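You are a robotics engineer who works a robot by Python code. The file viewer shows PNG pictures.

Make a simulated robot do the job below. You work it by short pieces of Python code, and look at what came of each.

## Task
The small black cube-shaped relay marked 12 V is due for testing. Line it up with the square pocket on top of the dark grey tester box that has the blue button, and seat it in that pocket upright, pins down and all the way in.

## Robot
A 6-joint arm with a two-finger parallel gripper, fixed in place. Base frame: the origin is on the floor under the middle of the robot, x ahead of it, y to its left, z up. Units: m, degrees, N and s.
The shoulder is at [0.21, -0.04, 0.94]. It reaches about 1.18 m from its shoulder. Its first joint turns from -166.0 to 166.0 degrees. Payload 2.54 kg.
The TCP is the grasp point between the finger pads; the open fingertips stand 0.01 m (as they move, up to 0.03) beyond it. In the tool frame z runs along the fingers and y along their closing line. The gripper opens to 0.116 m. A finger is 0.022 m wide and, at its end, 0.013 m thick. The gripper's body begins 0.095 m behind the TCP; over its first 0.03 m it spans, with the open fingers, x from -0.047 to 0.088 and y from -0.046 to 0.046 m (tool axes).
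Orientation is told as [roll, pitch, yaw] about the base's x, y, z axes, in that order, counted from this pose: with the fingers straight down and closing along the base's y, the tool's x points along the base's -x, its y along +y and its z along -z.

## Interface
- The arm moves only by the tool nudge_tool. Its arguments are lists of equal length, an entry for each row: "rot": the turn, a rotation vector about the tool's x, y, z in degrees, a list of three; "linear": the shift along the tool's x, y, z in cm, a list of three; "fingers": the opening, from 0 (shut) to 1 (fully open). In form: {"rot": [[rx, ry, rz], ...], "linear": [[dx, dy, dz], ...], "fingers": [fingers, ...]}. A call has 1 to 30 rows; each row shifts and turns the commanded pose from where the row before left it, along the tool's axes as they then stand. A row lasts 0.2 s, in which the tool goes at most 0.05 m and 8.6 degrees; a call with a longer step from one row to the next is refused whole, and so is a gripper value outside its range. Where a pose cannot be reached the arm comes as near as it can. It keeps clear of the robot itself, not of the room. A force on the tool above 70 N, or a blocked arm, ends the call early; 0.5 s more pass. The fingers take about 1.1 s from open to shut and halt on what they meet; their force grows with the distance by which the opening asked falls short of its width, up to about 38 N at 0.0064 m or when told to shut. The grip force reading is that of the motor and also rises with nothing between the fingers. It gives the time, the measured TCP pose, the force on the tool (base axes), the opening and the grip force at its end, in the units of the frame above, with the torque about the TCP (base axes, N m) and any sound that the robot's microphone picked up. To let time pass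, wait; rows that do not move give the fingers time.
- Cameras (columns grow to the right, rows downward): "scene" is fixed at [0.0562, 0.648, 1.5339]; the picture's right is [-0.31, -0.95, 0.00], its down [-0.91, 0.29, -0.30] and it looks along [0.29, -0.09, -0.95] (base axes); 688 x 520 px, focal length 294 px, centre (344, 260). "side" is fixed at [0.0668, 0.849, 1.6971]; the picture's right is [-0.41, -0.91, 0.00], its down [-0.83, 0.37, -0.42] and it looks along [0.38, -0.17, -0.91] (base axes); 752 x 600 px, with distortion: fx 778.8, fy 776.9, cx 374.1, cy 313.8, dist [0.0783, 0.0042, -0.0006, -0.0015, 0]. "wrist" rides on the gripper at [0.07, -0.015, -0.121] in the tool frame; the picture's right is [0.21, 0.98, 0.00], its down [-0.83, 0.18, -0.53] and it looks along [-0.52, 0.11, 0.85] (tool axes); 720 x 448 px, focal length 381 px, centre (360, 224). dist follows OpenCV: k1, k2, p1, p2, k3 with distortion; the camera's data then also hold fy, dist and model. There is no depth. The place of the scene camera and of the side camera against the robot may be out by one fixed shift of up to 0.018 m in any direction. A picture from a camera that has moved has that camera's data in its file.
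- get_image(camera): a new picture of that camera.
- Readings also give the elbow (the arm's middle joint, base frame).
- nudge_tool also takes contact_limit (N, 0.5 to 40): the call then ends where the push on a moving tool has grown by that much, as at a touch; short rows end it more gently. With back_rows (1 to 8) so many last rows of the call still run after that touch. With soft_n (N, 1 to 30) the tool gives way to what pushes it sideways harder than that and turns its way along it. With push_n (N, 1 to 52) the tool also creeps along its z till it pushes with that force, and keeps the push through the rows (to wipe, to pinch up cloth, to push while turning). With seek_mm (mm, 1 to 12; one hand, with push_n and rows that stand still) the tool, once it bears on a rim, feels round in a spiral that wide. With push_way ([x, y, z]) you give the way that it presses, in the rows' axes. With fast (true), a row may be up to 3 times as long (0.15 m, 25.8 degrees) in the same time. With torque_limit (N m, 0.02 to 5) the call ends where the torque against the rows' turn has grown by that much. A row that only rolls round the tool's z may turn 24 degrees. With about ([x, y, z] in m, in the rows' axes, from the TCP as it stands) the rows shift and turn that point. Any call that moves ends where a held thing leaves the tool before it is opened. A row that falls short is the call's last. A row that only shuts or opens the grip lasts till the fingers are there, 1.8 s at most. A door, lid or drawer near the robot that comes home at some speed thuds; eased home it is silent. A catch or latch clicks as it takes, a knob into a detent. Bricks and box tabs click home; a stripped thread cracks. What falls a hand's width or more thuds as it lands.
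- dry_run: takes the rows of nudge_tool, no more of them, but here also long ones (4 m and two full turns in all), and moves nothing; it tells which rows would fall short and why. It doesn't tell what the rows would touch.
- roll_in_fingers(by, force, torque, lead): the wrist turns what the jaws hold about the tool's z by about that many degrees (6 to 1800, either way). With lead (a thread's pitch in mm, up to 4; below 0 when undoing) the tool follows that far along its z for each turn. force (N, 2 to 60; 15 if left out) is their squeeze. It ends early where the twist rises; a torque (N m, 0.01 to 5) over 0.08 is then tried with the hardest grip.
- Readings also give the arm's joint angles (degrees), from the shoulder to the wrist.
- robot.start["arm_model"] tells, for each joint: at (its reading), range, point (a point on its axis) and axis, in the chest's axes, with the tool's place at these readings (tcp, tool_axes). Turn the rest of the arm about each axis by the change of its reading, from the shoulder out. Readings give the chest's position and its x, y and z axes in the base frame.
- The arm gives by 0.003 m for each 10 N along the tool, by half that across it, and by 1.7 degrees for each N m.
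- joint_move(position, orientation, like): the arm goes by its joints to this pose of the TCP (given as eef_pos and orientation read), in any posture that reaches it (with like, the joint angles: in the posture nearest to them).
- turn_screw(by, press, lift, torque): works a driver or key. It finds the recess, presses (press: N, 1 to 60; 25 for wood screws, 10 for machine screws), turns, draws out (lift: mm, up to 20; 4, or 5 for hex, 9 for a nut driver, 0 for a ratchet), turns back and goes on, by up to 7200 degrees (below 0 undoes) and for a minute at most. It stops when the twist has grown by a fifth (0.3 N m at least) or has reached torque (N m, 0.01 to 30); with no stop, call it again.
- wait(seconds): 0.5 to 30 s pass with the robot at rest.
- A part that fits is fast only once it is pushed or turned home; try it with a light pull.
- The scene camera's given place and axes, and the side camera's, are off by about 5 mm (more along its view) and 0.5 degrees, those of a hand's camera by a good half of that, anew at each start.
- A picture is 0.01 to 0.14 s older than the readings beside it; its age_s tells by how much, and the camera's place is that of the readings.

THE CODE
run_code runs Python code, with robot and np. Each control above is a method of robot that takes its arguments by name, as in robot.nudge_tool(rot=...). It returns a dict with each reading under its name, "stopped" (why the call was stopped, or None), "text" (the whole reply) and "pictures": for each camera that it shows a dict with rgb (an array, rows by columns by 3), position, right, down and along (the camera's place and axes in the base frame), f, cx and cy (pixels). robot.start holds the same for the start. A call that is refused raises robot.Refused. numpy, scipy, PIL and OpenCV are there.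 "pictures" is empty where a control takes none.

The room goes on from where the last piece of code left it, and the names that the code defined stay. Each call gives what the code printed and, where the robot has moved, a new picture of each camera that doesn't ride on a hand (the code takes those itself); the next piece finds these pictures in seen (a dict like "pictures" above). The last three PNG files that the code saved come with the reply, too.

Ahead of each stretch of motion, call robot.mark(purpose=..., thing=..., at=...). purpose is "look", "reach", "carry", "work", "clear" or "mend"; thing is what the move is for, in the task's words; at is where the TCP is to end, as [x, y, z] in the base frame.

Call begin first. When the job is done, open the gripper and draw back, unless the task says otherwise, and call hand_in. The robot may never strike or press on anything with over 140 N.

Request:
begin()

```text
The code runs in /workdir/runs/start0.
time: 0.0
eef_pos: [0.3619, 0.3995, 1.1089]
orientation: [0.0, 0.1, -0.1]
contact_force: [0.2, 0.4, -0.5]
ft_torque: [0.02, -0.01, -0.01]
opening: 0.1161
gripper_force: 0.1
joint angles: [-70.9, -3.8, 0.0, 94.2, 0.0, 89.9, 71.0]
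elbow: [0.1992, -0.0691, 1.385]
chest position: [0.2096, 0.0012, 0.9393]
chest axes: [[1.0, 0.0, -0.0005], [0.0, 1.0, -0.0006], [0.0005, 0.0006, 1.0]]
at 0 s; pictures: scene, side
```

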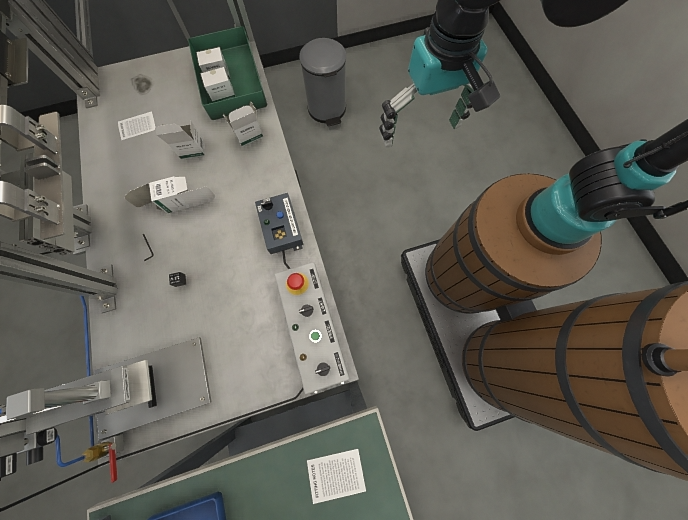

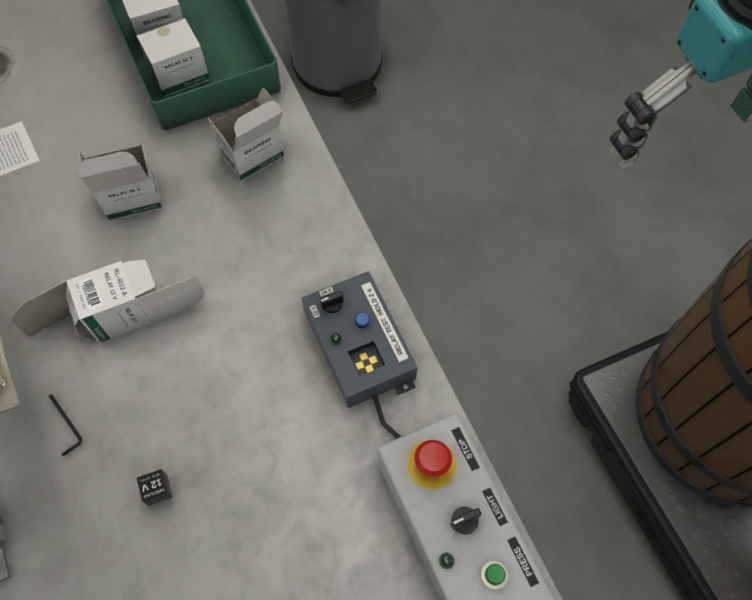

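```python
from PIL import Image
import cv2
print(robot.start.keys())
print(robot.start['arm_model'])
P=robot.start['pictures']
for k,v in P.items():
    print(k,{a:b for a,b in v.items() if a!='rgb'})
def crop(im,x0,y0,x1,y1,s,name):
    Image.fromarray(im).crop((x0,y0,x1,y1)).resize(((x1-x0)*s,(y1-y0)*s),Image.BICUBIC).save(name)
crop(P['side']['rgb'],115,450,195,530,10,'a.png')
crop(P['side']['rgb'],290,260,430,420,6,'b.png')
w=robot.get_image(camera='wrist')
print(w['text'])
Image.fromarray(w['pictures']['wrist']['rgb']).save('c.png')
print({a:b for a,b in w['pictures']['wrist'].items() if a!='rgb'})
```

```text
dict_keys(['stopped', 'text', 'time', 'eef_pos', 'orientation', 'contact_force', 'ft_torque', 'opening', 'gripper_force', 'joint angles', 'elbow', 'chest position', 'chest axes', 'pictures', 'arm_model'])
{'at': [-70.95, -3.8, 0.0, 94.25, -0.05, 89.92, 70.98], 'range': [[-164.0, 164.0], [-52.0, 84.0], [0.0, 0.0], [28.0, 167.0], [-164.0, 164.0], [-115.0, 115.0], [-172.0, 172.0]], 'point': [[-0.0004, -0.0405, -0.1592], [-0.0005, -0.0406, 0.0008], [-0.0034, -0.049, 0.134], [-0.0103, -0.0687, 0.445], [0.1182, 0.3034, 0.4161], [0.1508, 0.398, 0.4161], [0.1509, 0.3981, 0.3511]], 'axis': [[0.0005, 0.0006, -1.0], [0.0, 0.0, 0.0], [0.0, 0.0, 0.0], [0.0, 0.0, 0.0], [0.3264, 0.9452, 0.0007], [-0.9452, 0.3264, -0.0011], [0.0018, 0.0016, -1.0]], 'slides': [False, False, False, False, False, False, False], 'tcp': [0.1513, 0.3984, 0.1711], 'tool_axes': [[-1.0, 0.0005, -0.0018], [0.0005, 1.0, 0.0016], [0.0018, 0.0016, -1.0]]}
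scene {'position': array([0.0562, 0.648 , 1.5339]), 'right': array([-0.3056, -0.9522,  0.    ]), 'down': array([-0.9072,  0.2911, -0.3038]), 'along': array([ 0.2892, -0.0928, -0.9527]), 'f': 293.9, 'cx': 344.0, 'cy': 260.0, 'age_s': 0.09}
wrist {'position': array([0.2923, 0.3837, 1.2303]), 'right': array([-0.2146,  0.9767, -0.0021]), 'down': array([0.8256, 0.1825, 0.5339]), 'along': array([ 0.5219,  0.1128, -0.8455]), 'f': 381.0, 'cx': 360.0, 'cy': 224.0, 'age_s': 0.051}
side {'position': array([0.0668, 0.849 , 1.6971]), 'right': array([-0.4097, -0.9122,  0.    ]), 'down': array([-0.8283,  0.372 , -0.419 ]), 'along': array([ 0.3822, -0.1717, -0.908 ]), 'f': 778.8, 'cx': 374.1, 'cy': 313.8, 'fy': 776.9, 'dist': array([ 0.0783,  0.0042, -0.0006, -0.0015,  0.    ]), 'model': 'radial', 'age_s': 0.082}
taken
{'position': array([0.2923, 0.3837, 1.2303]), 'right': array([-0.2146,  0.9767, -0.0021]), 'down': array([0.8256, 0.1825, 0.5339]), 'along': array([ 0.5219,  0.1128, -0.8455]), 'f': 381.0, 'cx': 360.0, 'cy': 224.0, 'age_s': 0.051}
at 0 s; pictures: a.png, b.png, c.png
```

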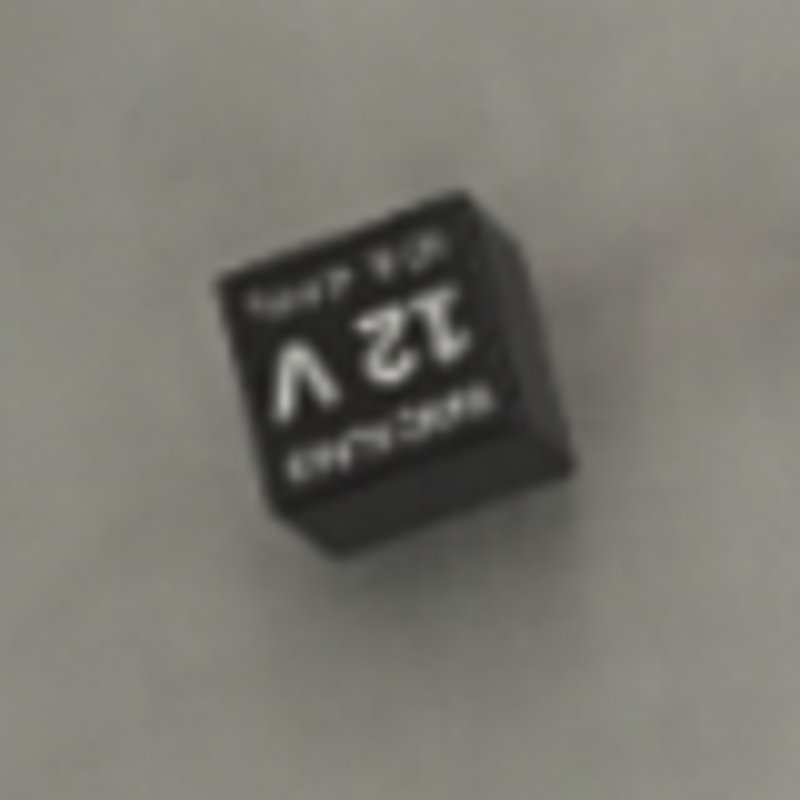

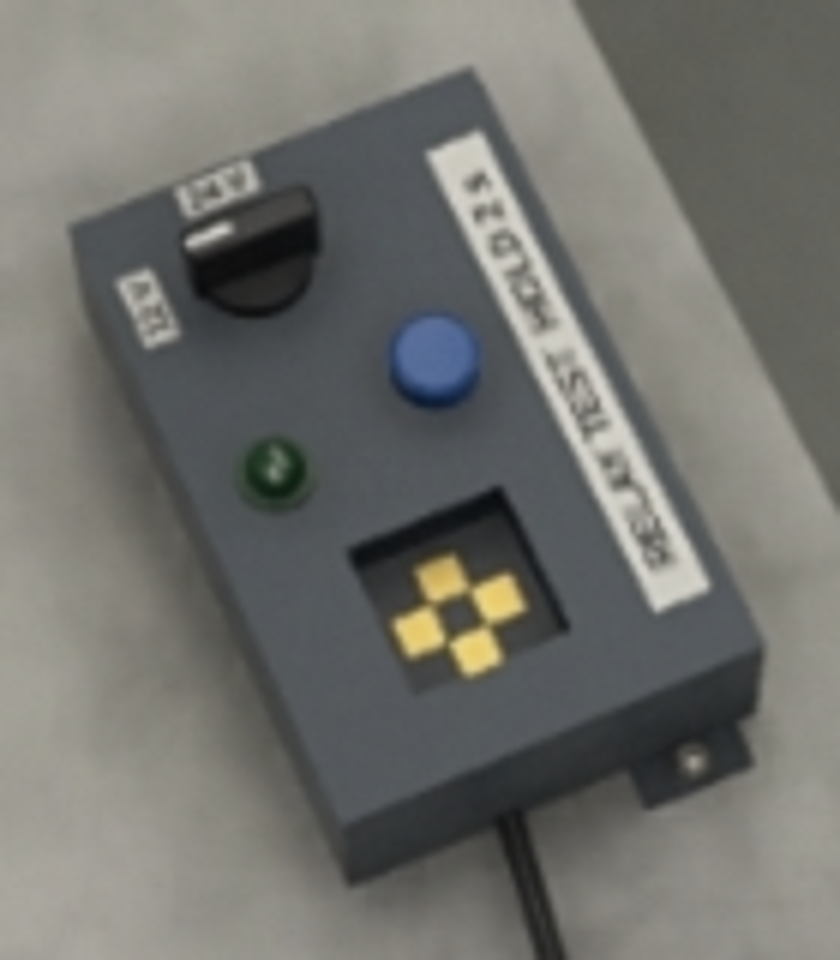

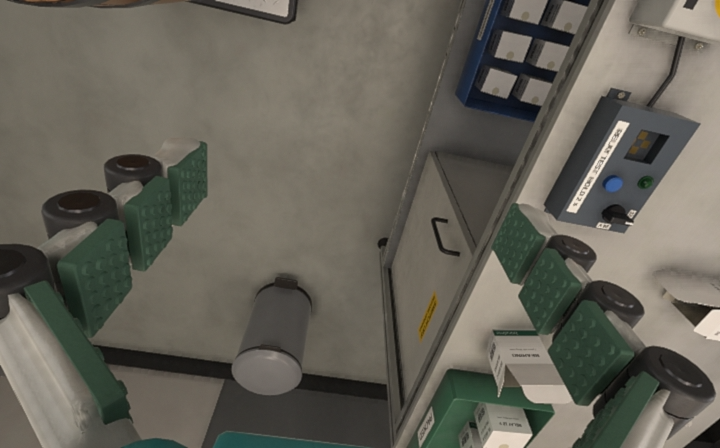

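```python
W0=w['pictures']['wrist']
crop(P['scene']['rgb'],157,259,197,299,20,'a.png')
crop(P['scene']['rgb'],245,185,315,265,12,'b.png')
crop(W0['rgb'],540,80,710,240,6,'c.png')
```

```text
at 0 s; pictures: a.png, b.png, c.png
```

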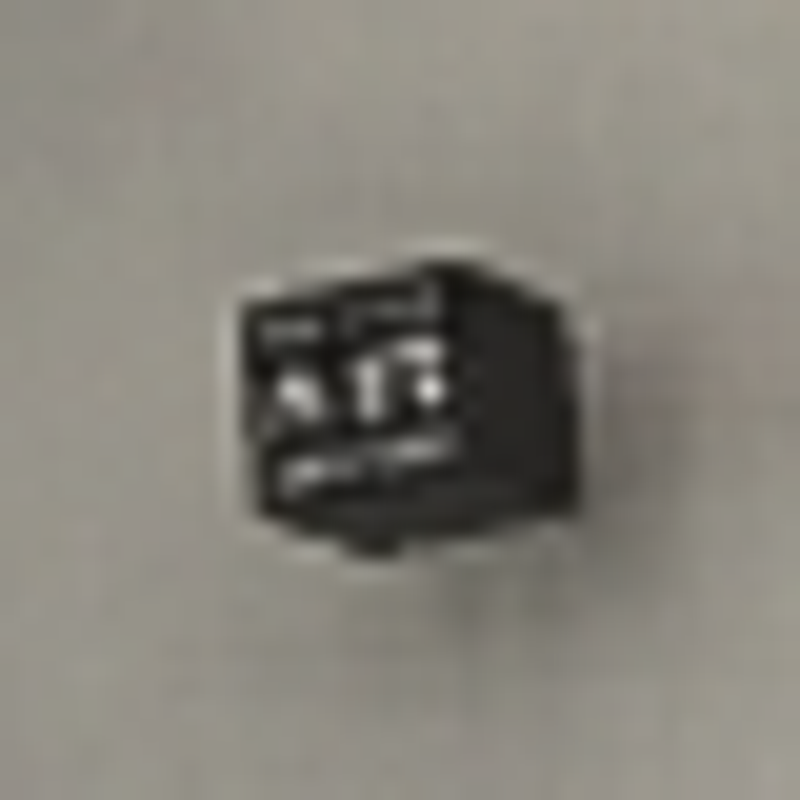

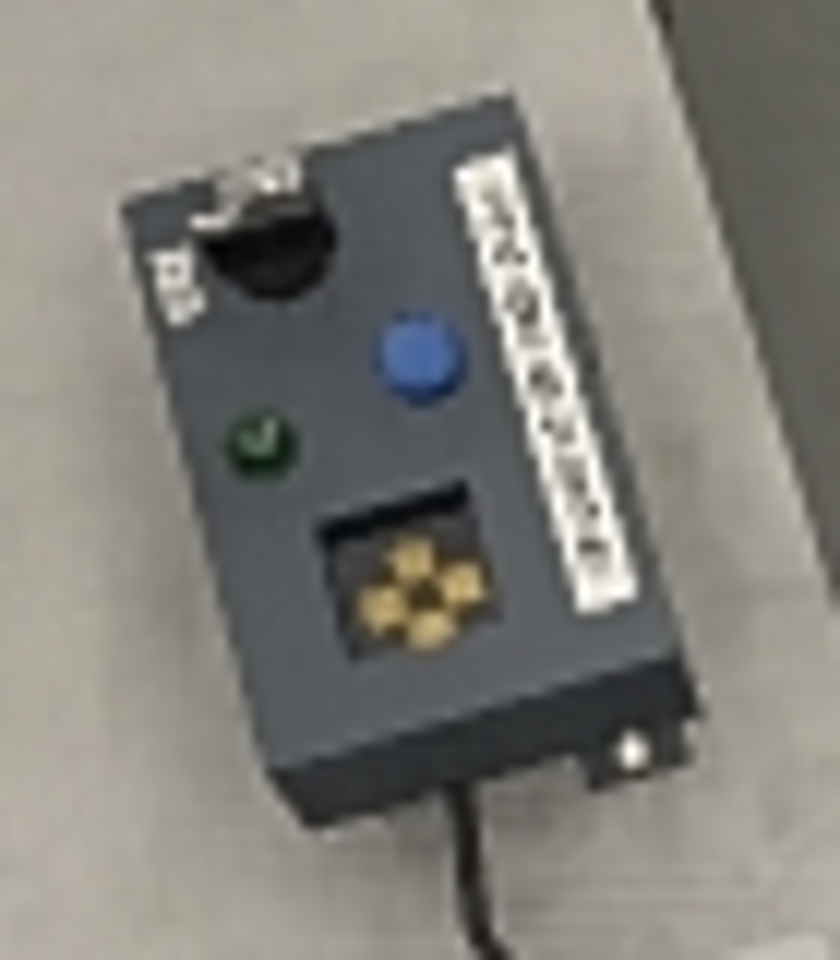

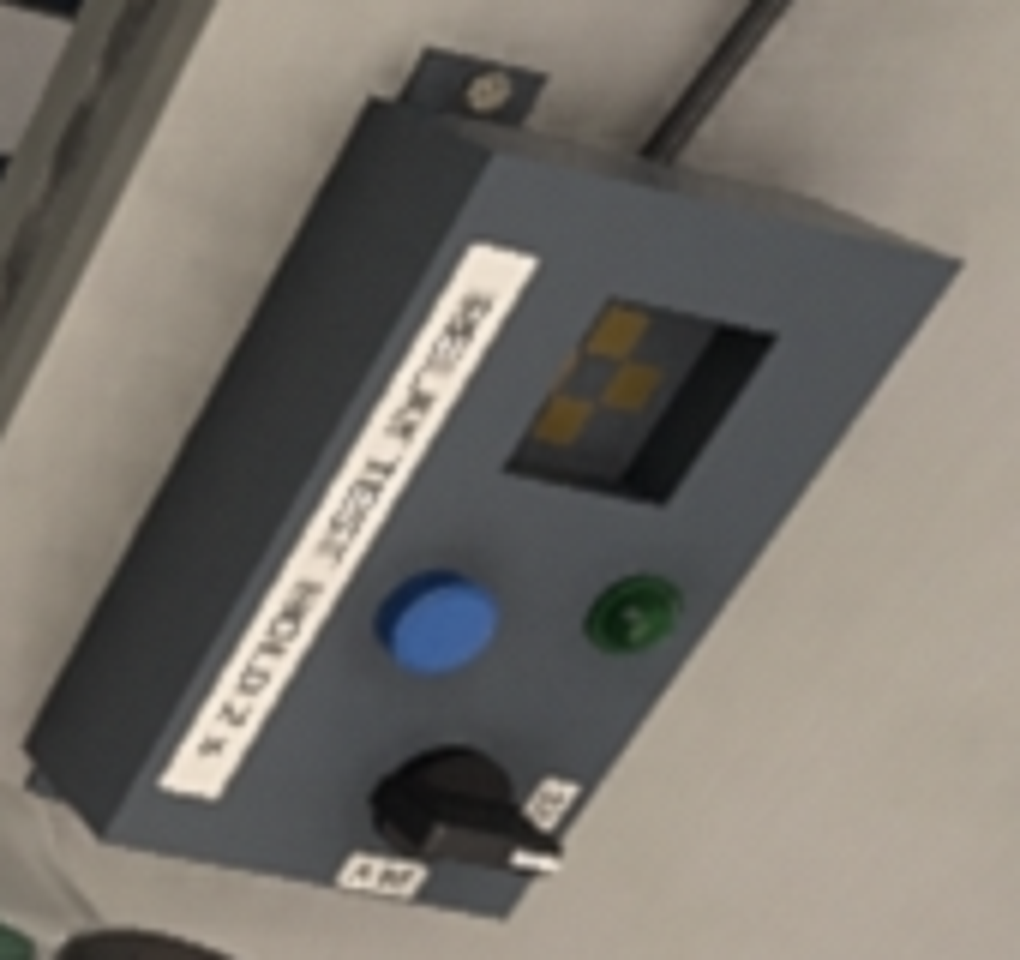

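```python
np.set_printoptions(precision=4,suppress=True)
from scipy.spatial.transform import Rotation as Rot
from scipy.optimize import least_squares
def ray(c,u,v):
    x=(u-c['cx'])/c['f']; y=(v-c['cy'])/c.get('fy',c['f'])
    if 'dist' in c:
        p=cv2.undistortPoints(np.array([[[x,y]]],float),np.eye(3),np.array(c['dist'],float))[0,0]; x,y=p
    d=np.array(c['along'])+x*np.array(c['right'])+y*np.array(c['down'])
    return np.array(c['position'],float),d/np.linalg.norm(d)
def proj(c,p):
    q=np.array(p)-c['position']; X=np.array([q@c['right'],q@c['down'],q@c['along']])
    x,y=X[0]/X[2],X[1]/X[2]
    if 'dist' in c:
        k1,k2,p1,p2,k3=c['dist']; r2=x*x+y*y; k=1+k1*r2+k2*r2*r2+k3*r2**3
        x,y=x*k+2*p1*x*y+p2*(r2+2*x*x), y*k+p1*(r2+2*y*y)+2*p2*x*y
    return np.array([c['cx']+c['f']*x,c['cy']+c.get('fy',c['f'])*y])
def tri(rs):
    A=np.zeros((3,3));b=np.zeros(3)
    for o,d in rs:
        M=np.eye(3)-np.outer(d,d);A+=M;b+=M@o
    p=np.linalg.solve(A,b)
    return p,[round(float(np.linalg.norm(np.cross(p-o,d))),4) for o,d in rs]
def onz(c,u,v,z):
    o,d=ray(c,u,v); return o+d*(z-o[2])/d[2]
sd=lambda x,y:(290+x/6,260+y/6)
sc=lambda x,y:(245+x/12,185+y/12)
wr=lambda x,y:(540+x/6,80+y/6)
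pts={'boxFL':(sd(68,230),sc(120,205),wr(508,918)),
'boxFR':(sd(472,66),sc(510,92),wr(103,835)),
'boxNR':(sd(764,645),sc(678,652),wr(497,152)),
'boxNL':(sd(342,824),sc(270,772),wr(964,262)),
'pFL':(sd(347,550),sc(315,522),wr(667,506)),
'pFR':(sd(501,485),sc(467,480),wr(502,469)),
'pNR':(sd(571,630),sc(503,620),wr(611,296)),
'pNL':(sd(415,696),sc(352,663),wr(779,335)),
'screw':(sd(692,761),sc(631,750),wr(488,91)),
}
for k,(a,b,c) in pts.items():
    r=[ray(P['side'],*a),ray(P['scene'],*b),ray(W0,*c)]
    print(k,tri(r),tri(r[:2]),tri([r[0],r[2]]))
rs=lambda x,y:(115+x/10,450+y/10)
rc=lambda x,y:(157+x/20,259+y/20)
rel=[(rs(215,277),rc(238,300)),(rs(463,188),rc(445,255)),(rs(522,425),rc(470,470)),(rs(272,515),rc(258,515))]
for a,b in rel: print(tri([ray(P['side'],*a),ray(P['scene'],*b)]))
```

```text
boxFL (array([0.4822, 0.7569, 0.8423]), [0.0028, 0.0074, 0.0067]) (array([0.4881, 0.7572, 0.8385]), [0.0044, 0.0044]) (array([0.4805, 0.7594, 0.8378]), [0.0033, 0.0033])
boxFR (array([0.4828, 0.6675, 0.842 ]), [0.002, 0.0076, 0.0076]) (array([0.4848, 0.6681, 0.8462]), [0.004, 0.004]) (array([0.481 , 0.6687, 0.8372]), [0.0039, 0.0039])
boxNR (array([0.3434, 0.6668, 0.842 ]), [0.0028, 0.0073, 0.0068]) (array([0.3466, 0.6677, 0.8426]), [0.0043, 0.0043]) (array([0.3408, 0.6681, 0.8373]), [0.0033, 0.0033])
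boxNL (array([0.3432, 0.7557, 0.8421]), [0.0035, 0.0077, 0.007]) (array([0.3496, 0.7567, 0.835 ]), [0.0047, 0.0047]) (array([0.3405, 0.7582, 0.8375]), [0.0035, 0.0035])
pFL (array([0.3946, 0.7331, 0.843 ]), [0.003, 0.0078, 0.0072]) (array([0.3992, 0.7337, 0.8413]), [0.0047, 0.0047]) (array([0.3921, 0.7351, 0.8382]), [0.0035, 0.0035])
pFR (array([0.3947, 0.6998, 0.8426]), [0.0028, 0.0075, 0.0072]) (array([0.3991, 0.7004, 0.8415]), [0.0043, 0.0043]) (array([0.3924, 0.7015, 0.8379]), [0.0036, 0.0036])
pNR (array([0.3614, 0.7001, 0.8424]), [0.0026, 0.0073, 0.0068]) (array([0.3648, 0.7009, 0.8429]), [0.0043, 0.0043]) (array([0.3589, 0.7015, 0.8379]), [0.0033, 0.0033])
pNL (array([0.3615, 0.7331, 0.8423]), [0.003, 0.0076, 0.0069]) (array([0.3659, 0.7338, 0.8404]), [0.0046, 0.0046]) (array([0.3588, 0.735 , 0.8377]), [0.0034, 0.0034])
screw (array([0.3381, 0.6834, 0.8083]), [0.0031, 0.0079, 0.007]) (array([0.3413, 0.6845, 0.8092]), [0.0048, 0.0048]) (array([0.3352, 0.6848, 0.803 ]), [0.0033, 0.0033])
(array([0.3631, 1.0056, 0.8277]), [0.0055, 0.0055])
(array([0.3585, 0.977 , 0.8345]), [0.0051, 0.0051])
(array([0.3318, 0.9796, 0.831 ]), [0.005, 0.005])
(array([0.3358, 1.0079, 0.8255]), [0.0054, 0.0054])
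at 0 s; pictures: none, as the robot has not moved
```

```python
for z in (0.83,0.838):
    q=np.array([onz(P['side'],*a,z) for a,b in rel]); print(q,q.mean(0))
    for i in range(4):
        e=q[(i+1)%4]-q[i]; print(np.linalg.norm(e),np.degrees(np.arctan2(e[1],e[0])))
for n,uv in dict(col=(113,287),col2=(95,85),press=(88,245),plate=(200,338),estop=(295,281)).items(): print(n,onz(P['scene'],*uv,0.805))
R0=np.diag([-1.,1,-1])
def Rof(o): return Rot.from_euler('xyz',o,degrees=True).as_matrix()@R0
def rows_path(p0,Ra,poses):
    rot=[];lin=[];p=np.array(p0,float);R=Ra
    for pn,Rn in poses:
        lin.append((R.T@(pn-p)*100).tolist()); rot.append(np.degrees(Rot.from_matrix(R.T@Rn).as_rotvec()).tolist())
        p=pn;R=Rn
    return rot,lin
def line(p0,Ra,p1,Rb,n,ease=True):
    p0=np.array(p0,float);p1=np.array(p1,float)
    rv=Rot.from_matrix(Ra.T@Rb).as_rotvec()
    wv=np.ones(n)
    if ease and n>=4: wv[0]=wv[-1]=0.5
    s=np.cumsum(wv)/wv.sum()
    return [(p0+(p1-p0)*t,Ra@Rot.from_rotvec(rv*t).as_matrix()) for t in s],s
last=robot.start
def show(r):
    print({k:r.get(k) for k in ('stopped','time','eef_pos','orientation','contact_force','ft_torque','opening','gripper_force','joint angles')})
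p0=np.array(last['eef_pos']);Ra=Rof(last['orientation'])
poses,s=line(p0,Ra,[0.342,0.99,0.93],Rof([0,0,-6]),16)
rot,lin=rows_path(p0,Ra,poses+[(np.array([0.342,0.99,0.83]),Rof([0,0,-6]))])
print(robot.dry_run(rot=rot,linear=lin,fingers=[0.5]*len(rot))['text'])
```

```text
[[0.3567 1.0066 0.83  ]
 [0.3549 0.9791 0.83  ]
 [0.3271 0.981  0.83  ]
 [0.329  1.0085 0.83  ]] [0.3419 0.9938 0.83  ]
0.027619771655815008 -93.72647046828281
0.027942389958663296 175.93413203714837
0.02747846987450269 85.96007406412433
0.027791580632857648 -3.7755488324619364
[[0.3541 1.0052 0.838 ]
 [0.3523 0.9779 0.838 ]
 [0.3247 0.9798 0.838 ]
 [0.3266 1.007  0.838 ]] [0.3394 0.9925 0.838 ]
0.027364947329616897 -93.7264704682829
0.027684589105625178 175.9341320371483
0.027224949220603423 85.9600740641242
0.027535171170208674 -3.775548832461596
col [0.3878 1.1552 0.805 ]
col2 [1.084  1.1585 0.805 ]
press [0.5242 1.2093 0.805 ]
plate [0.196  0.9661 0.805 ]
estop [0.2622 0.7129 0.805 ]
would fall short: row 12, 13, 14, 15, 16, 17 (row 12: the arm is stretched; short by 0.011 m and 0.0 degrees; no clear posture reaches the last pose from here)
at 0 s; pictures: scene, side
```

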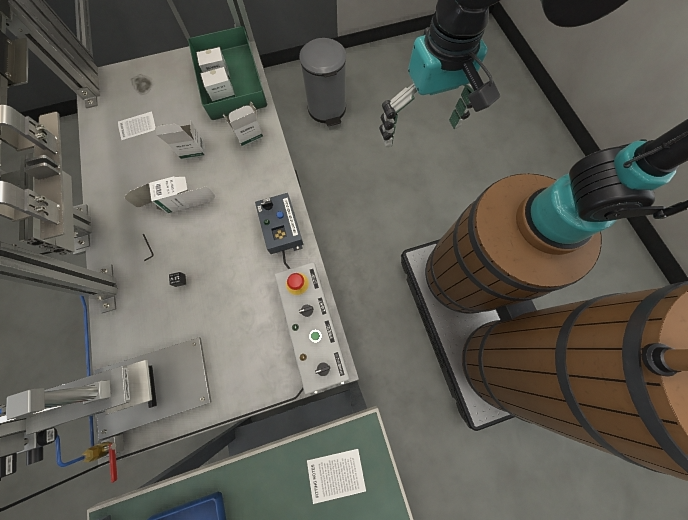

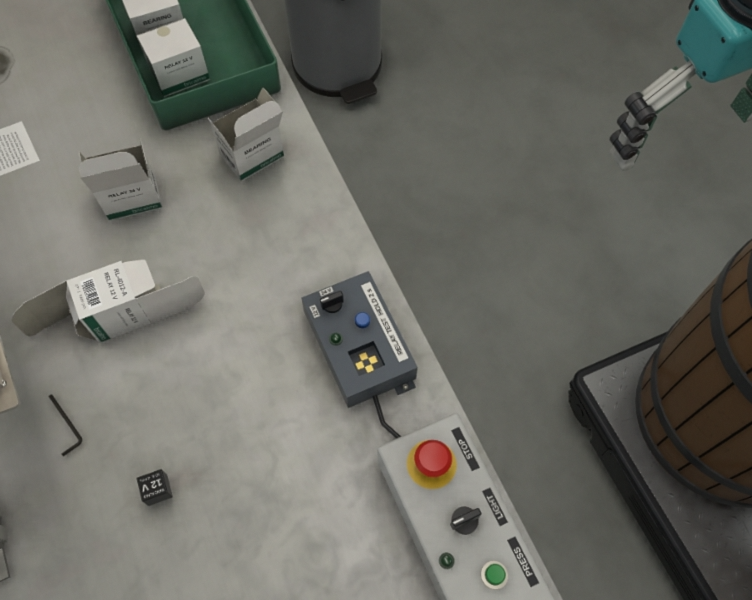

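```python
def Rlean(az,th):
    a=np.radians(az);t=np.radians(th)
    h=np.array([np.cos(a),np.sin(a),0]);up=np.array([0,0,1.])
    z=h*np.sin(t)-up*np.cos(t); x=h*np.cos(t)+up*np.sin(t)
    return np.column_stack([x,np.cross(z,x),z])
for th in (33,36,40):
  for az in (86,88,90):
    R=Rlean(az,th); g=np.array([0.342,0.985,0.835])
    poses,s=line(p0,Ra,g+[0,-0.03,0.07],R,10)
    rot,lin=rows_path(p0,Ra,poses+[(g,R),(g+[0,0,0.05],R),(np.array([0.378,0.71,0.9]),Rlean(90,th)),(np.array([0.378,0.71,0.85]),Rlean(90,th))])
    print(th,az,robot.dry_run(rot=rot,linear=lin,fingers=[0.5]*len(rot))['text'])
# relay body height from side view
for top,bot in ((rs(272,515),rs(337,560)),(rs(522,425),rs(578,472)),(rs(463,188),rs(520,238))):
    p=onz(P['side'],*top,0.833)
    r=least_squares(lambda h:proj(P['side'],p-[0,0,h[0]])-bot,[0.02]);print('relay h',r.x,r.fun)
# pocket depth
for c,top,bot in ((W0,wr(779,335),wr(722,322)),(W0,wr(667,506),wr(622,482)),(P['side'],sd(501,485),sd(497,508))):
    p=onz(c,*top,0.84)
    r=least_squares(lambda h:proj(c,p-[0,0,h[0]])-bot,[0.02]);print('pocket',r.x,r.fun)
print('pad',tri([ray(P['side'],*sd(419,632)),ray(P['scene'],*sc(381,606)),ray(W0,*wr(634,386))]))
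print('button',tri([ray(P['side'],*sd(435,353)),ray(P['scene'],*sc(418,350)),ray(W0,*wr(445,628))]))
print('lamp',tri([ray(P['side'],*sd(275,468)),ray(P['scene'],*sc(260,440)),ray(W0,*wr(636,618))]))
print('knob',tri([ray(P['side'],*sd(210,236)),ray(P['scene'],*sc(212,217)),ray(W0,*wr(536,860))]))
```

```text
33 86 would fall short: row 10, 11, 12 (row 10: joint 6 at its end (1 is at the shoulder); short by 0.008 m and 2.0 degrees; another posture of the arm reaches the last pose)
33 88 every row is in reach
33 90 every row is in reach
36 86 would fall short: row 11, 12 (row 11: joint 6 at its end (1 is at the shoulder); short by 0.029 m and 2.0 degrees; another posture of the arm reaches the last pose)
36 88 every row is in reach
36 90 every row is in reach
40 86 every row is in reach
40 88 every row is in reach
40 90 every row is in reach
relay h [0.0262] [-0.1513  0.2028]
relay h [0.0256] [-0.0981  0.1112]
relay h [0.025] [-0.2316  0.2398]
pocket [0.0135] [ 1.0017 -2.03  ]
pocket [0.0126] [ 0.3027 -0.4855]
pocket [0.012] [ 0.7024 -0.0011]
pad (array([0.3782, 0.7253, 0.8289]), [0.0028, 0.0078, 0.0072])
button (array([0.4234, 0.7017, 0.85  ]), [0.0025, 0.0076, 0.0072])
lamp (array([0.4156, 0.7395, 0.845 ]), [0.0028, 0.0079, 0.0073])
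knob (array([0.4593, 0.7347, 0.8638]), [0.0022, 0.0076, 0.007])
at 0 s; pictures: scene, side
```

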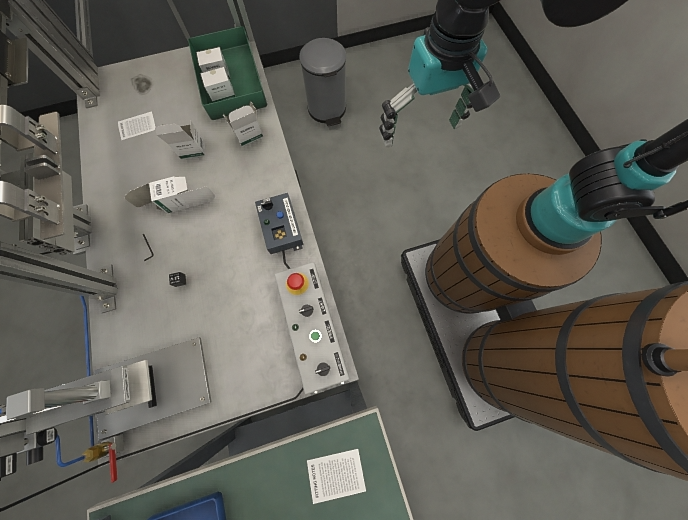

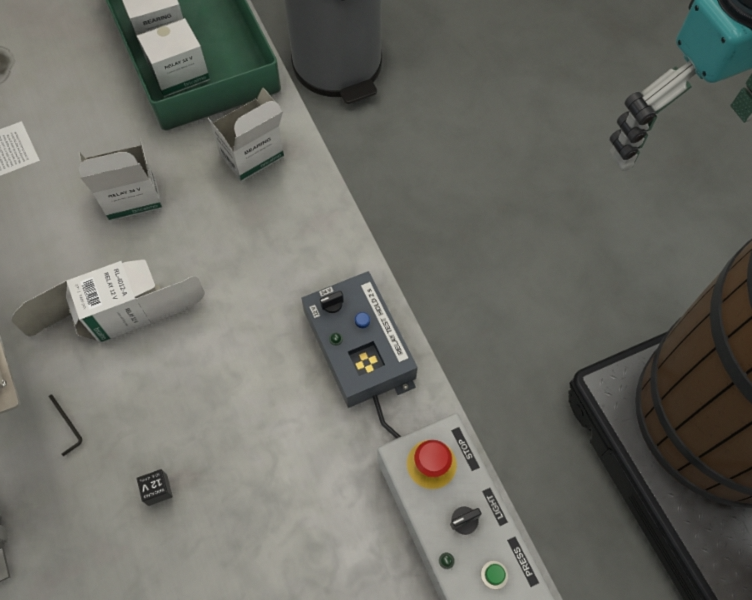

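```python
am=robot.start['arm_model']
ch=np.array(robot.start['chest position']);CA=np.array(robot.start['chest axes']).T
AX=[np.array(a,float) for a in am['axis']]
AX[1]=AX[3]=AX[5].copy()
def fk(q):
    R=np.eye(3);t=np.zeros(3)
    for i in (0,1,3,4,5,6):
        Ri=Rot.from_rotvec(AX[i]/np.linalg.norm(AX[i])*np.radians(q[i]-am['at'][i])).as_matrix();pt=np.array(am['point'][i])
        t=t+R@(pt-Ri@pt);R=R@Ri
    return ch+CA@(R@np.array(am['tcp'])+t),CA@R@np.array(am['tool_axes']).T
def ik(p,R,q0=(-80,55,40,0,50,165)):
    def f(x):
        pp,RR=fk([x[0],x[1],0,*x[2:]]);return np.r_[(pp-p)*5,Rot.from_matrix(RR.T@R).as_rotvec()]
    r=least_squares(f,q0);return r.x.round(1),round(float(np.linalg.norm(r.fun)),4)
for th in (25,28,30,32,35,40):
    for az in (86,88):
        R=Rlean(az,th);g=np.array([0.342,0.987,0.835])
        print(th,az,ik(g,R),ik(g+[0,-0.03,0.06],R))
print(ik(np.array([0.378,0.71,0.86]),Rlean(90,32)))
```

```text
25 86 (array([-82.3,  80.4,   1.6,   1.6,  73.4, 176.1]), 0.0) (array([-82. ,  66.2,  21.1,   1.8,  68.2, 175.7]), 0.0)
25 88 (array([-82. ,  81. ,   0.6,   2.6,  74. , 173.9]), 0.0) (array([-81.8,  66.3,  20.9,   2.8,  68.3, 173.3]), 0.0)
28 86 (array([-82.2,  73.1,  16. ,   2. ,  63.4, 175.8]), 0.0) (array([-82. ,  63.1,  27.5,   2.2,  61.9, 175.4]), 0.0)
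28 88 (array([-82. ,  73.2,  15.8,   3.2,  63.6, 173.3]), 0.0) (array([-81.7,  63.1,  27.4,   3.3,  62.1, 172.9]), 0.0)
30 86 (array([-82.2,  70.6,  21.2,   2.2,  58.7, 175.5]), 0.0) (array([-81.9,  61.3,  31.1,   2.4,  58.1, 175.2]), 0.0)
30 88 (array([-81.9,  70.7,  21. ,   3.5,  58.9, 172.9]), 0.0) (array([-81.6,  61.4,  30.9,   3.7,  58.3, 172.5]), 0.0)
32 86 (array([-82.2,  68.6,  25.4,   2.5,  54.5, 175.3]), 0.0) (array([-81.9,  59.8,  34.3,   2.7,  54.4, 174.9]), 0.0)
32 88 (array([-81.9,  68.7,  25.2,   4. ,  54.8, 172.5]), 0.0) (array([-81.6,  59.9,  34.1,   4.2,  54.6, 172.1]), 0.0)
35 86 (array([-82.1,  66.2,  30.6,   3. ,  48.7, 174.8]), 0.0) (array([-81.8,  57.9,  38.6,   3.2,  49.1, 174.5]), 0.0)
35 88 (array([-81.8,  66.3,  30.4,   4.7,  49. , 171.8]), 0.0) (array([-81.5,  58. ,  38.4,   4.9,  49.3, 171.5]), 0.0)
40 86 (array([-82. ,  63.2,  37.6,   4. ,  39.7, 173.9]), 0.0) (array([-81.7,  55.3,  44.7,   4.2,  40.6, 173.5]), 0.0)
40 88 (array([-81.7,  63.3,  37.4,   6.3,  40. , 170.3]), 0.0) (array([-81.4,  55.4,  44.5,   6.5,  40.9, 170. ]), 0.0)
(array([-74.8,  29.7,  88.9,  15.4,  31.7, 153.8]), 0.0)
at 0 s; pictures: none, as the robot has not moved
```

```python
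Rg=Rlean(87.5,35)
pre=np.array([0.341,0.955,0.905])
poses,s=line(p0,Ra,pre,Rg,15)
rot,lin=rows_path(p0,Ra,poses)
fing=(1+(0.40-1)*s).tolist()
print(np.linalg.norm(lin,axis=1).max(),np.linalg.norm(rot,axis=1).max())
robot.mark(purpose='reach',thing='12 V relay',at=pre.tolist())
k=9
last=robot.nudge_tool(rot=rot[:k],linear=lin[:k],fingers=fing[:k]);show(last)
L1=last
W1=robot.get_image(camera='wrist')['pictures']['wrist'];crop(W1['rgb'],0,0,720,448,2,'c.png')
print(poses[k-1][0])
```

```text
4.229345187412085 6.9540003178066
{'stopped': None, 'time': 2.9, 'eef_pos': [0.3468, 0.7375, 0.9855], 'orientation': [7.7, 21.5, -53.5], 'contact_force': [-1.1, 0.1, 0.2], 'ft_torque': [0.01, -0.03, 0.02], 'opening': 0.0735, 'gripper_force': 0.1, 'joint angles': [-76.5, 30.2, 0.0, 106.5, 11.8, 70.2, 129.4]}
[0.3492 0.7368 0.9851]
at 3 s; pictures: scene, side, c.png
```

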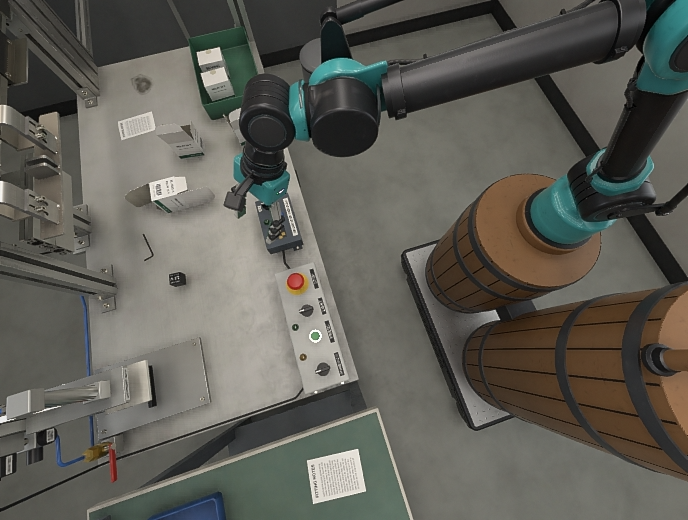

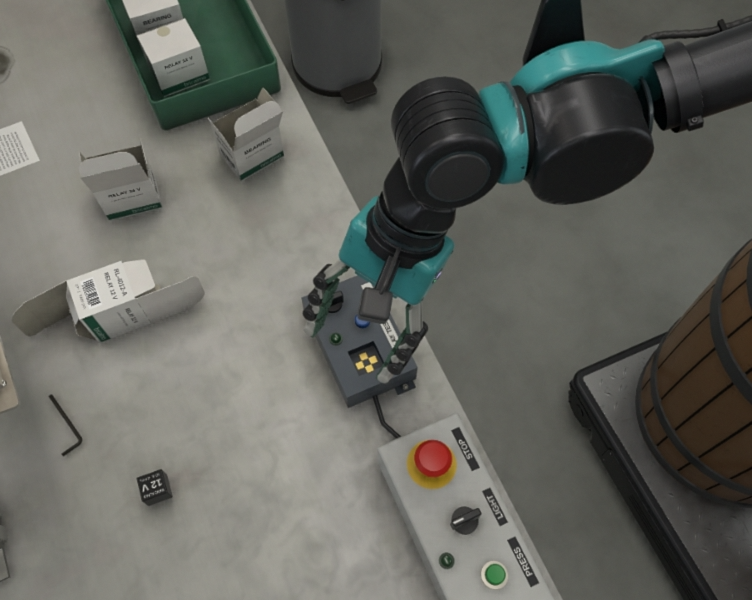

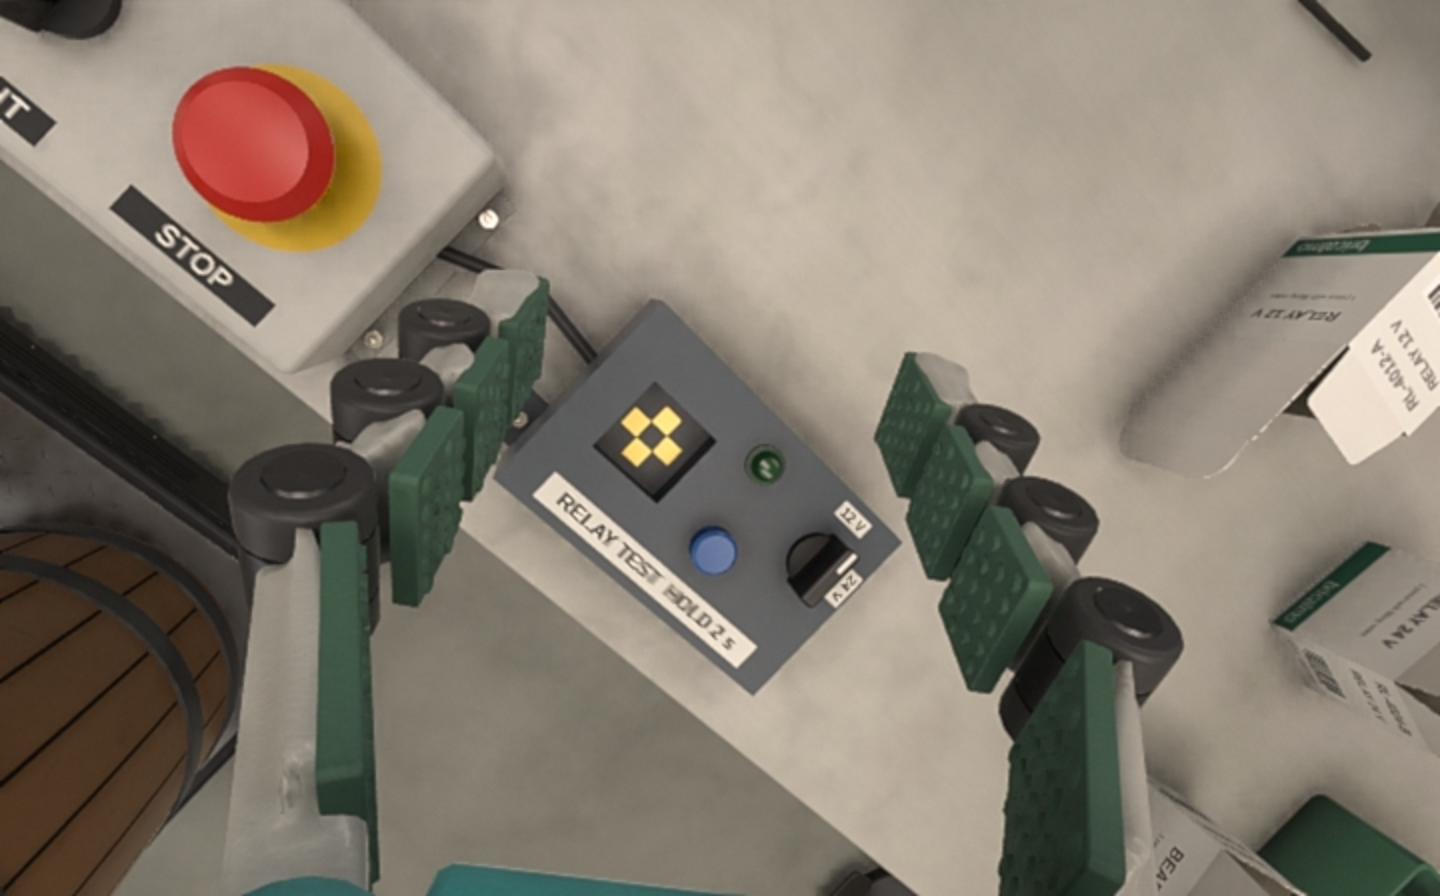

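```python
S1=seen
crop(W1['rgb'],240,135,460,355,5,'a.png')
crop(W1['rgb'],420,160,520,260,8,'b.png')
h=lambda x,y:(x/2,y/2)
w1={'boxFL':h(902,544),'boxFR':h(753,695),'boxNR':h(494,478),'boxNL':h(657,298),'pFL':h(716,440),'pFR':h(657,501),'pNR':h(593,445),'pNL':h(655,381),'screw':h(520,420)}
for k_,v in w1.items(): print(k_,tri([ray(W1,*v),ray(W0,*pts[k_][2])]))
def toolcam(W,r):
    R=Rof(r['orientation']);p=np.array(r['eef_pos'])
    c=dict(W);c['position']=R.T@(W['position']-p)
    for a in ('right','down','along'): c[a]=R.T@W[a]
    return c
TC=toolcam(W1,L1);print(TC['position'],TC['right'],TC['down'],TC['along'])
def ony(c,u,v,y):
    o,d=ray(c,u,v);return o+d*(y-o[1])/d[1]
print('open',ony(TC,511,204,0.058),ony(TC,493,247,0.058),ony(TC,207,144,-0.058),ony(TC,207,188,-0.058))
o=0.0735/2
print('73',ony(TC,*h(906,353),o),ony(TC,*h(875,438),o),ony(TC,*h(549,282),-o),ony(TC,*h(541,370),-o))
```

```text
boxFL (array([0.477 , 0.7552, 0.8421]), [0.002, 0.002])
boxFR (array([0.4779, 0.6667, 0.8396]), [0.0021, 0.0021])
boxNR (array([0.339 , 0.666 , 0.8385]), [0.0016, 0.0016])
boxNL (array([0.3372, 0.755 , 0.8393]), [0.0003, 0.0003])
pFL (array([0.3896, 0.7327, 0.8397]), [0.0014, 0.0014])
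pFR (array([0.39  , 0.6999, 0.8385]), [0.0014, 0.0014])
pNR (array([0.3569, 0.6995, 0.8389]), [0.0014, 0.0014])
pNL (array([0.3568, 0.7327, 0.8388]), [0.0015, 0.0015])
screw (array([0.3338, 0.6827, 0.8044]), [0.0019, 0.0019])
[ 0.0688 -0.0156 -0.1216] [0.2143 0.9767 0.0001] [-0.8265  0.1813 -0.533 ] [-0.5206  0.1141  0.8461]
open [0.0101 0.058  0.0092] [-0.0095  0.058   0.0069] [ 0.0107 -0.058   0.0069] [-0.0071 -0.058   0.0071]
73 [0.0109 0.0368 0.0232] [-0.0098  0.0367  0.0223] [ 0.012  -0.0367  0.0192] [-0.008  -0.0367  0.0207]
at 3 s; pictures: a.png, b.png
```

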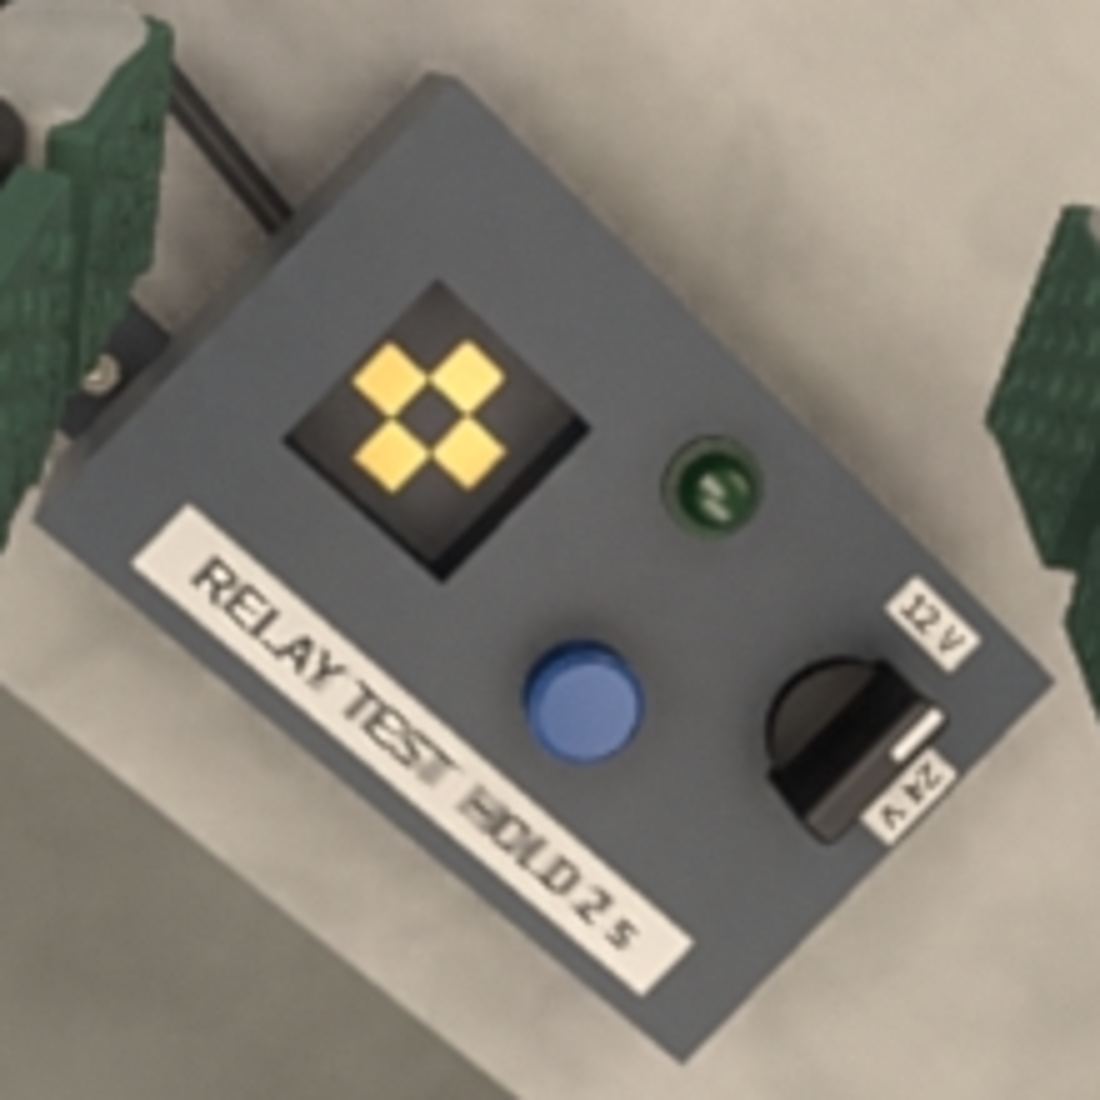

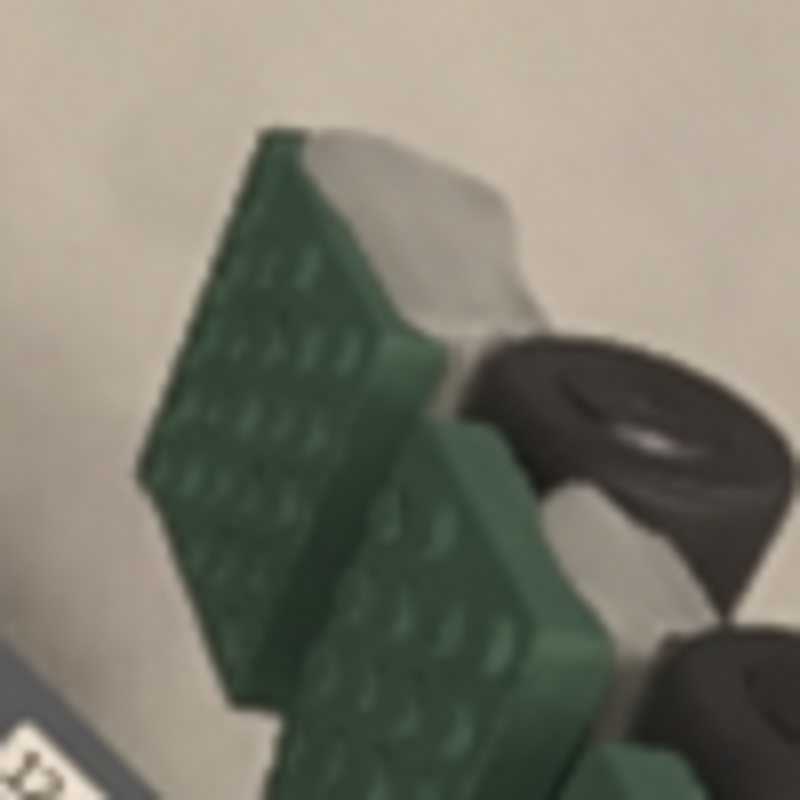

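```python
robot.mark(purpose='reach',thing='12 V relay',at=[0.338,0.955,0.905])
last=robot.nudge_tool(rot=rot[k:],linear=lin[k:],fingers=fing[k:]);show(last)
L2=last
g2=robot.get_image(camera='wrist');W2=g2['pictures']['wrist'];crop(W2['rgb'],0,0,720,448,2,'c.png')
print(g2.keys(),Rof(last['orientation']),Rg)
```

```text
{'stopped': None, 'time': 4.6, 'eef_pos': [0.3415, 0.9535, 0.9067], 'orientation': [0.0, 35.0, -92.2], 'contact_force': [-0.3, 0.1, -0.1], 'ft_torque': [0.02, 0.02, -0.03], 'opening': 0.0458, 'gripper_force': 0.0, 'joint angles': [-81.6, 56.7, 0.0, 100.9, 4.2, 55.1, 172.5]}
dict_keys(['stopped', 'text', 'taken', 'pictures']) [[ 0.0314  0.9993  0.022 ]
 [ 0.8185 -0.0384  0.5732]
 [ 0.5736  0.     -0.8192]] [[ 0.0357  0.999   0.025 ]
 [ 0.8184 -0.0436  0.573 ]
 [ 0.5736  0.     -0.8192]]
at 5 s; pictures: scene, side, c.png
```

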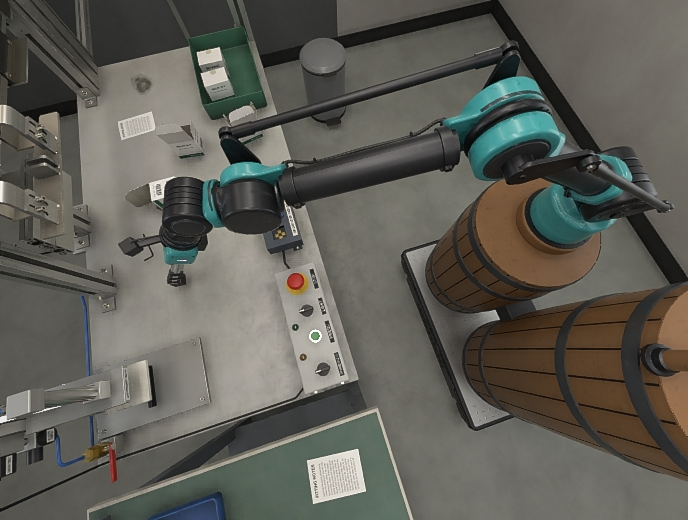

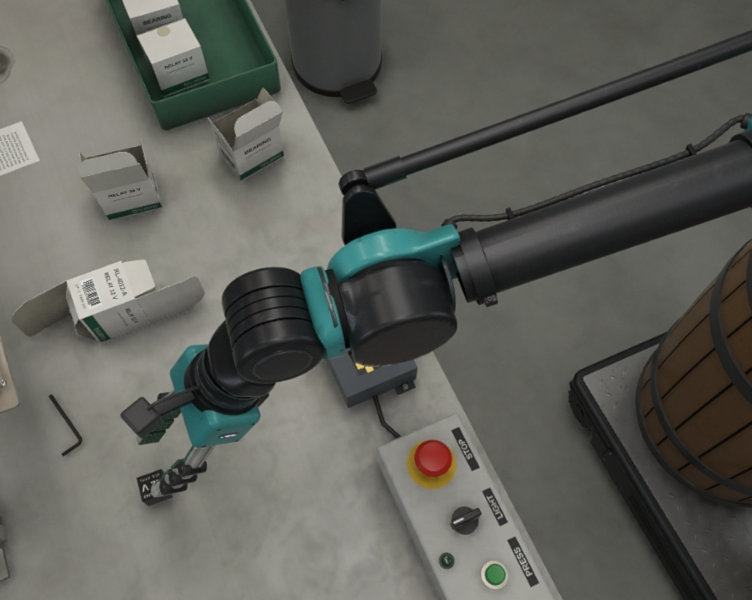

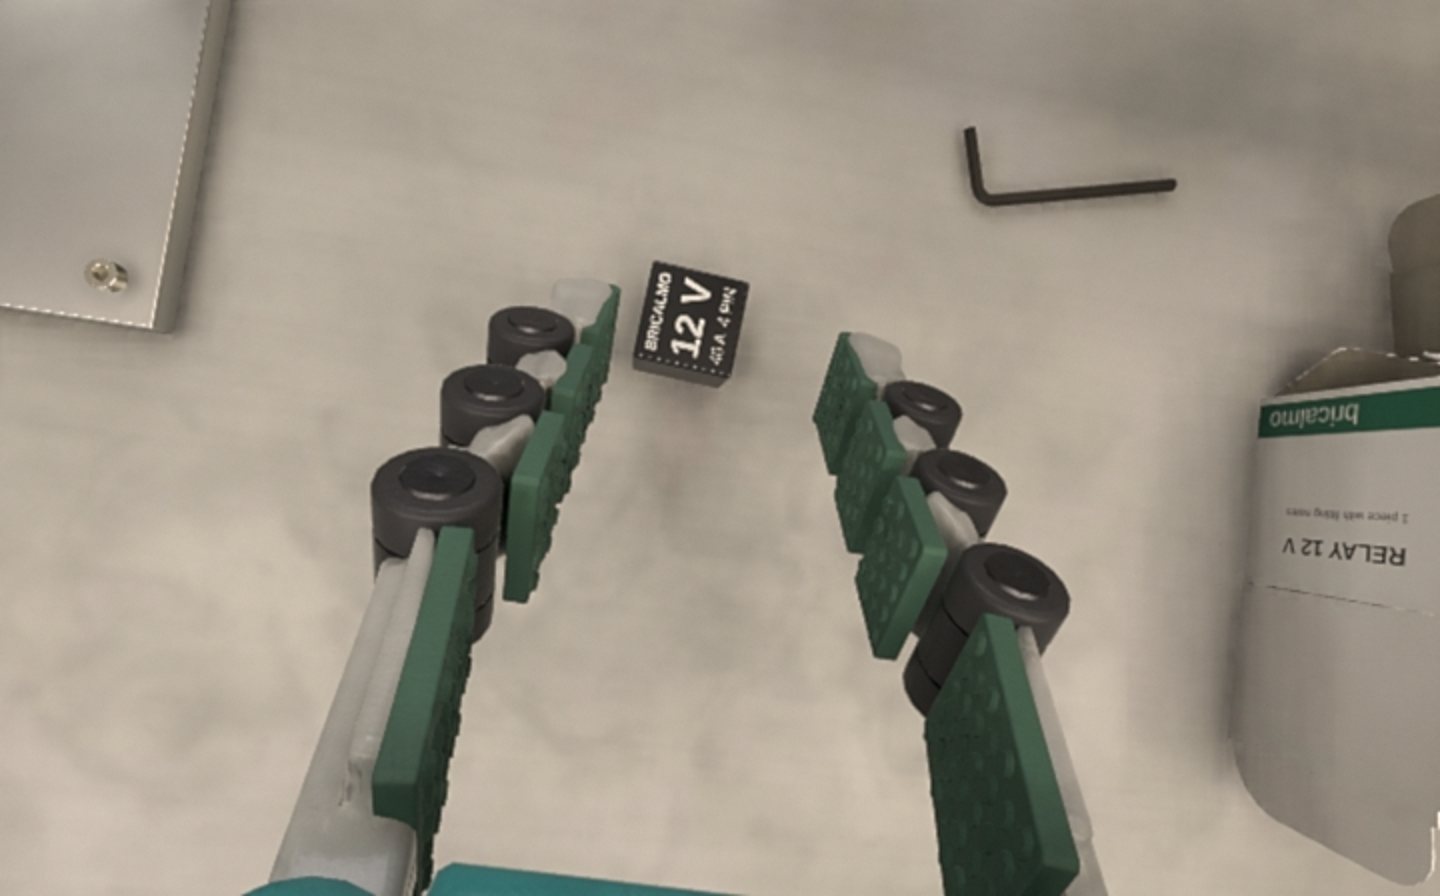

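```python
crop(W2['rgb'],290,115,450,245,8,'a.png')
# brightened side crop to look for pins
im=(255*(P['side']['rgb']/255.)**0.55).astype(np.uint8);crop(im,125,460,185,520,14,'b.png')
```

```text
at 5 s; pictures: a.png, b.png
```

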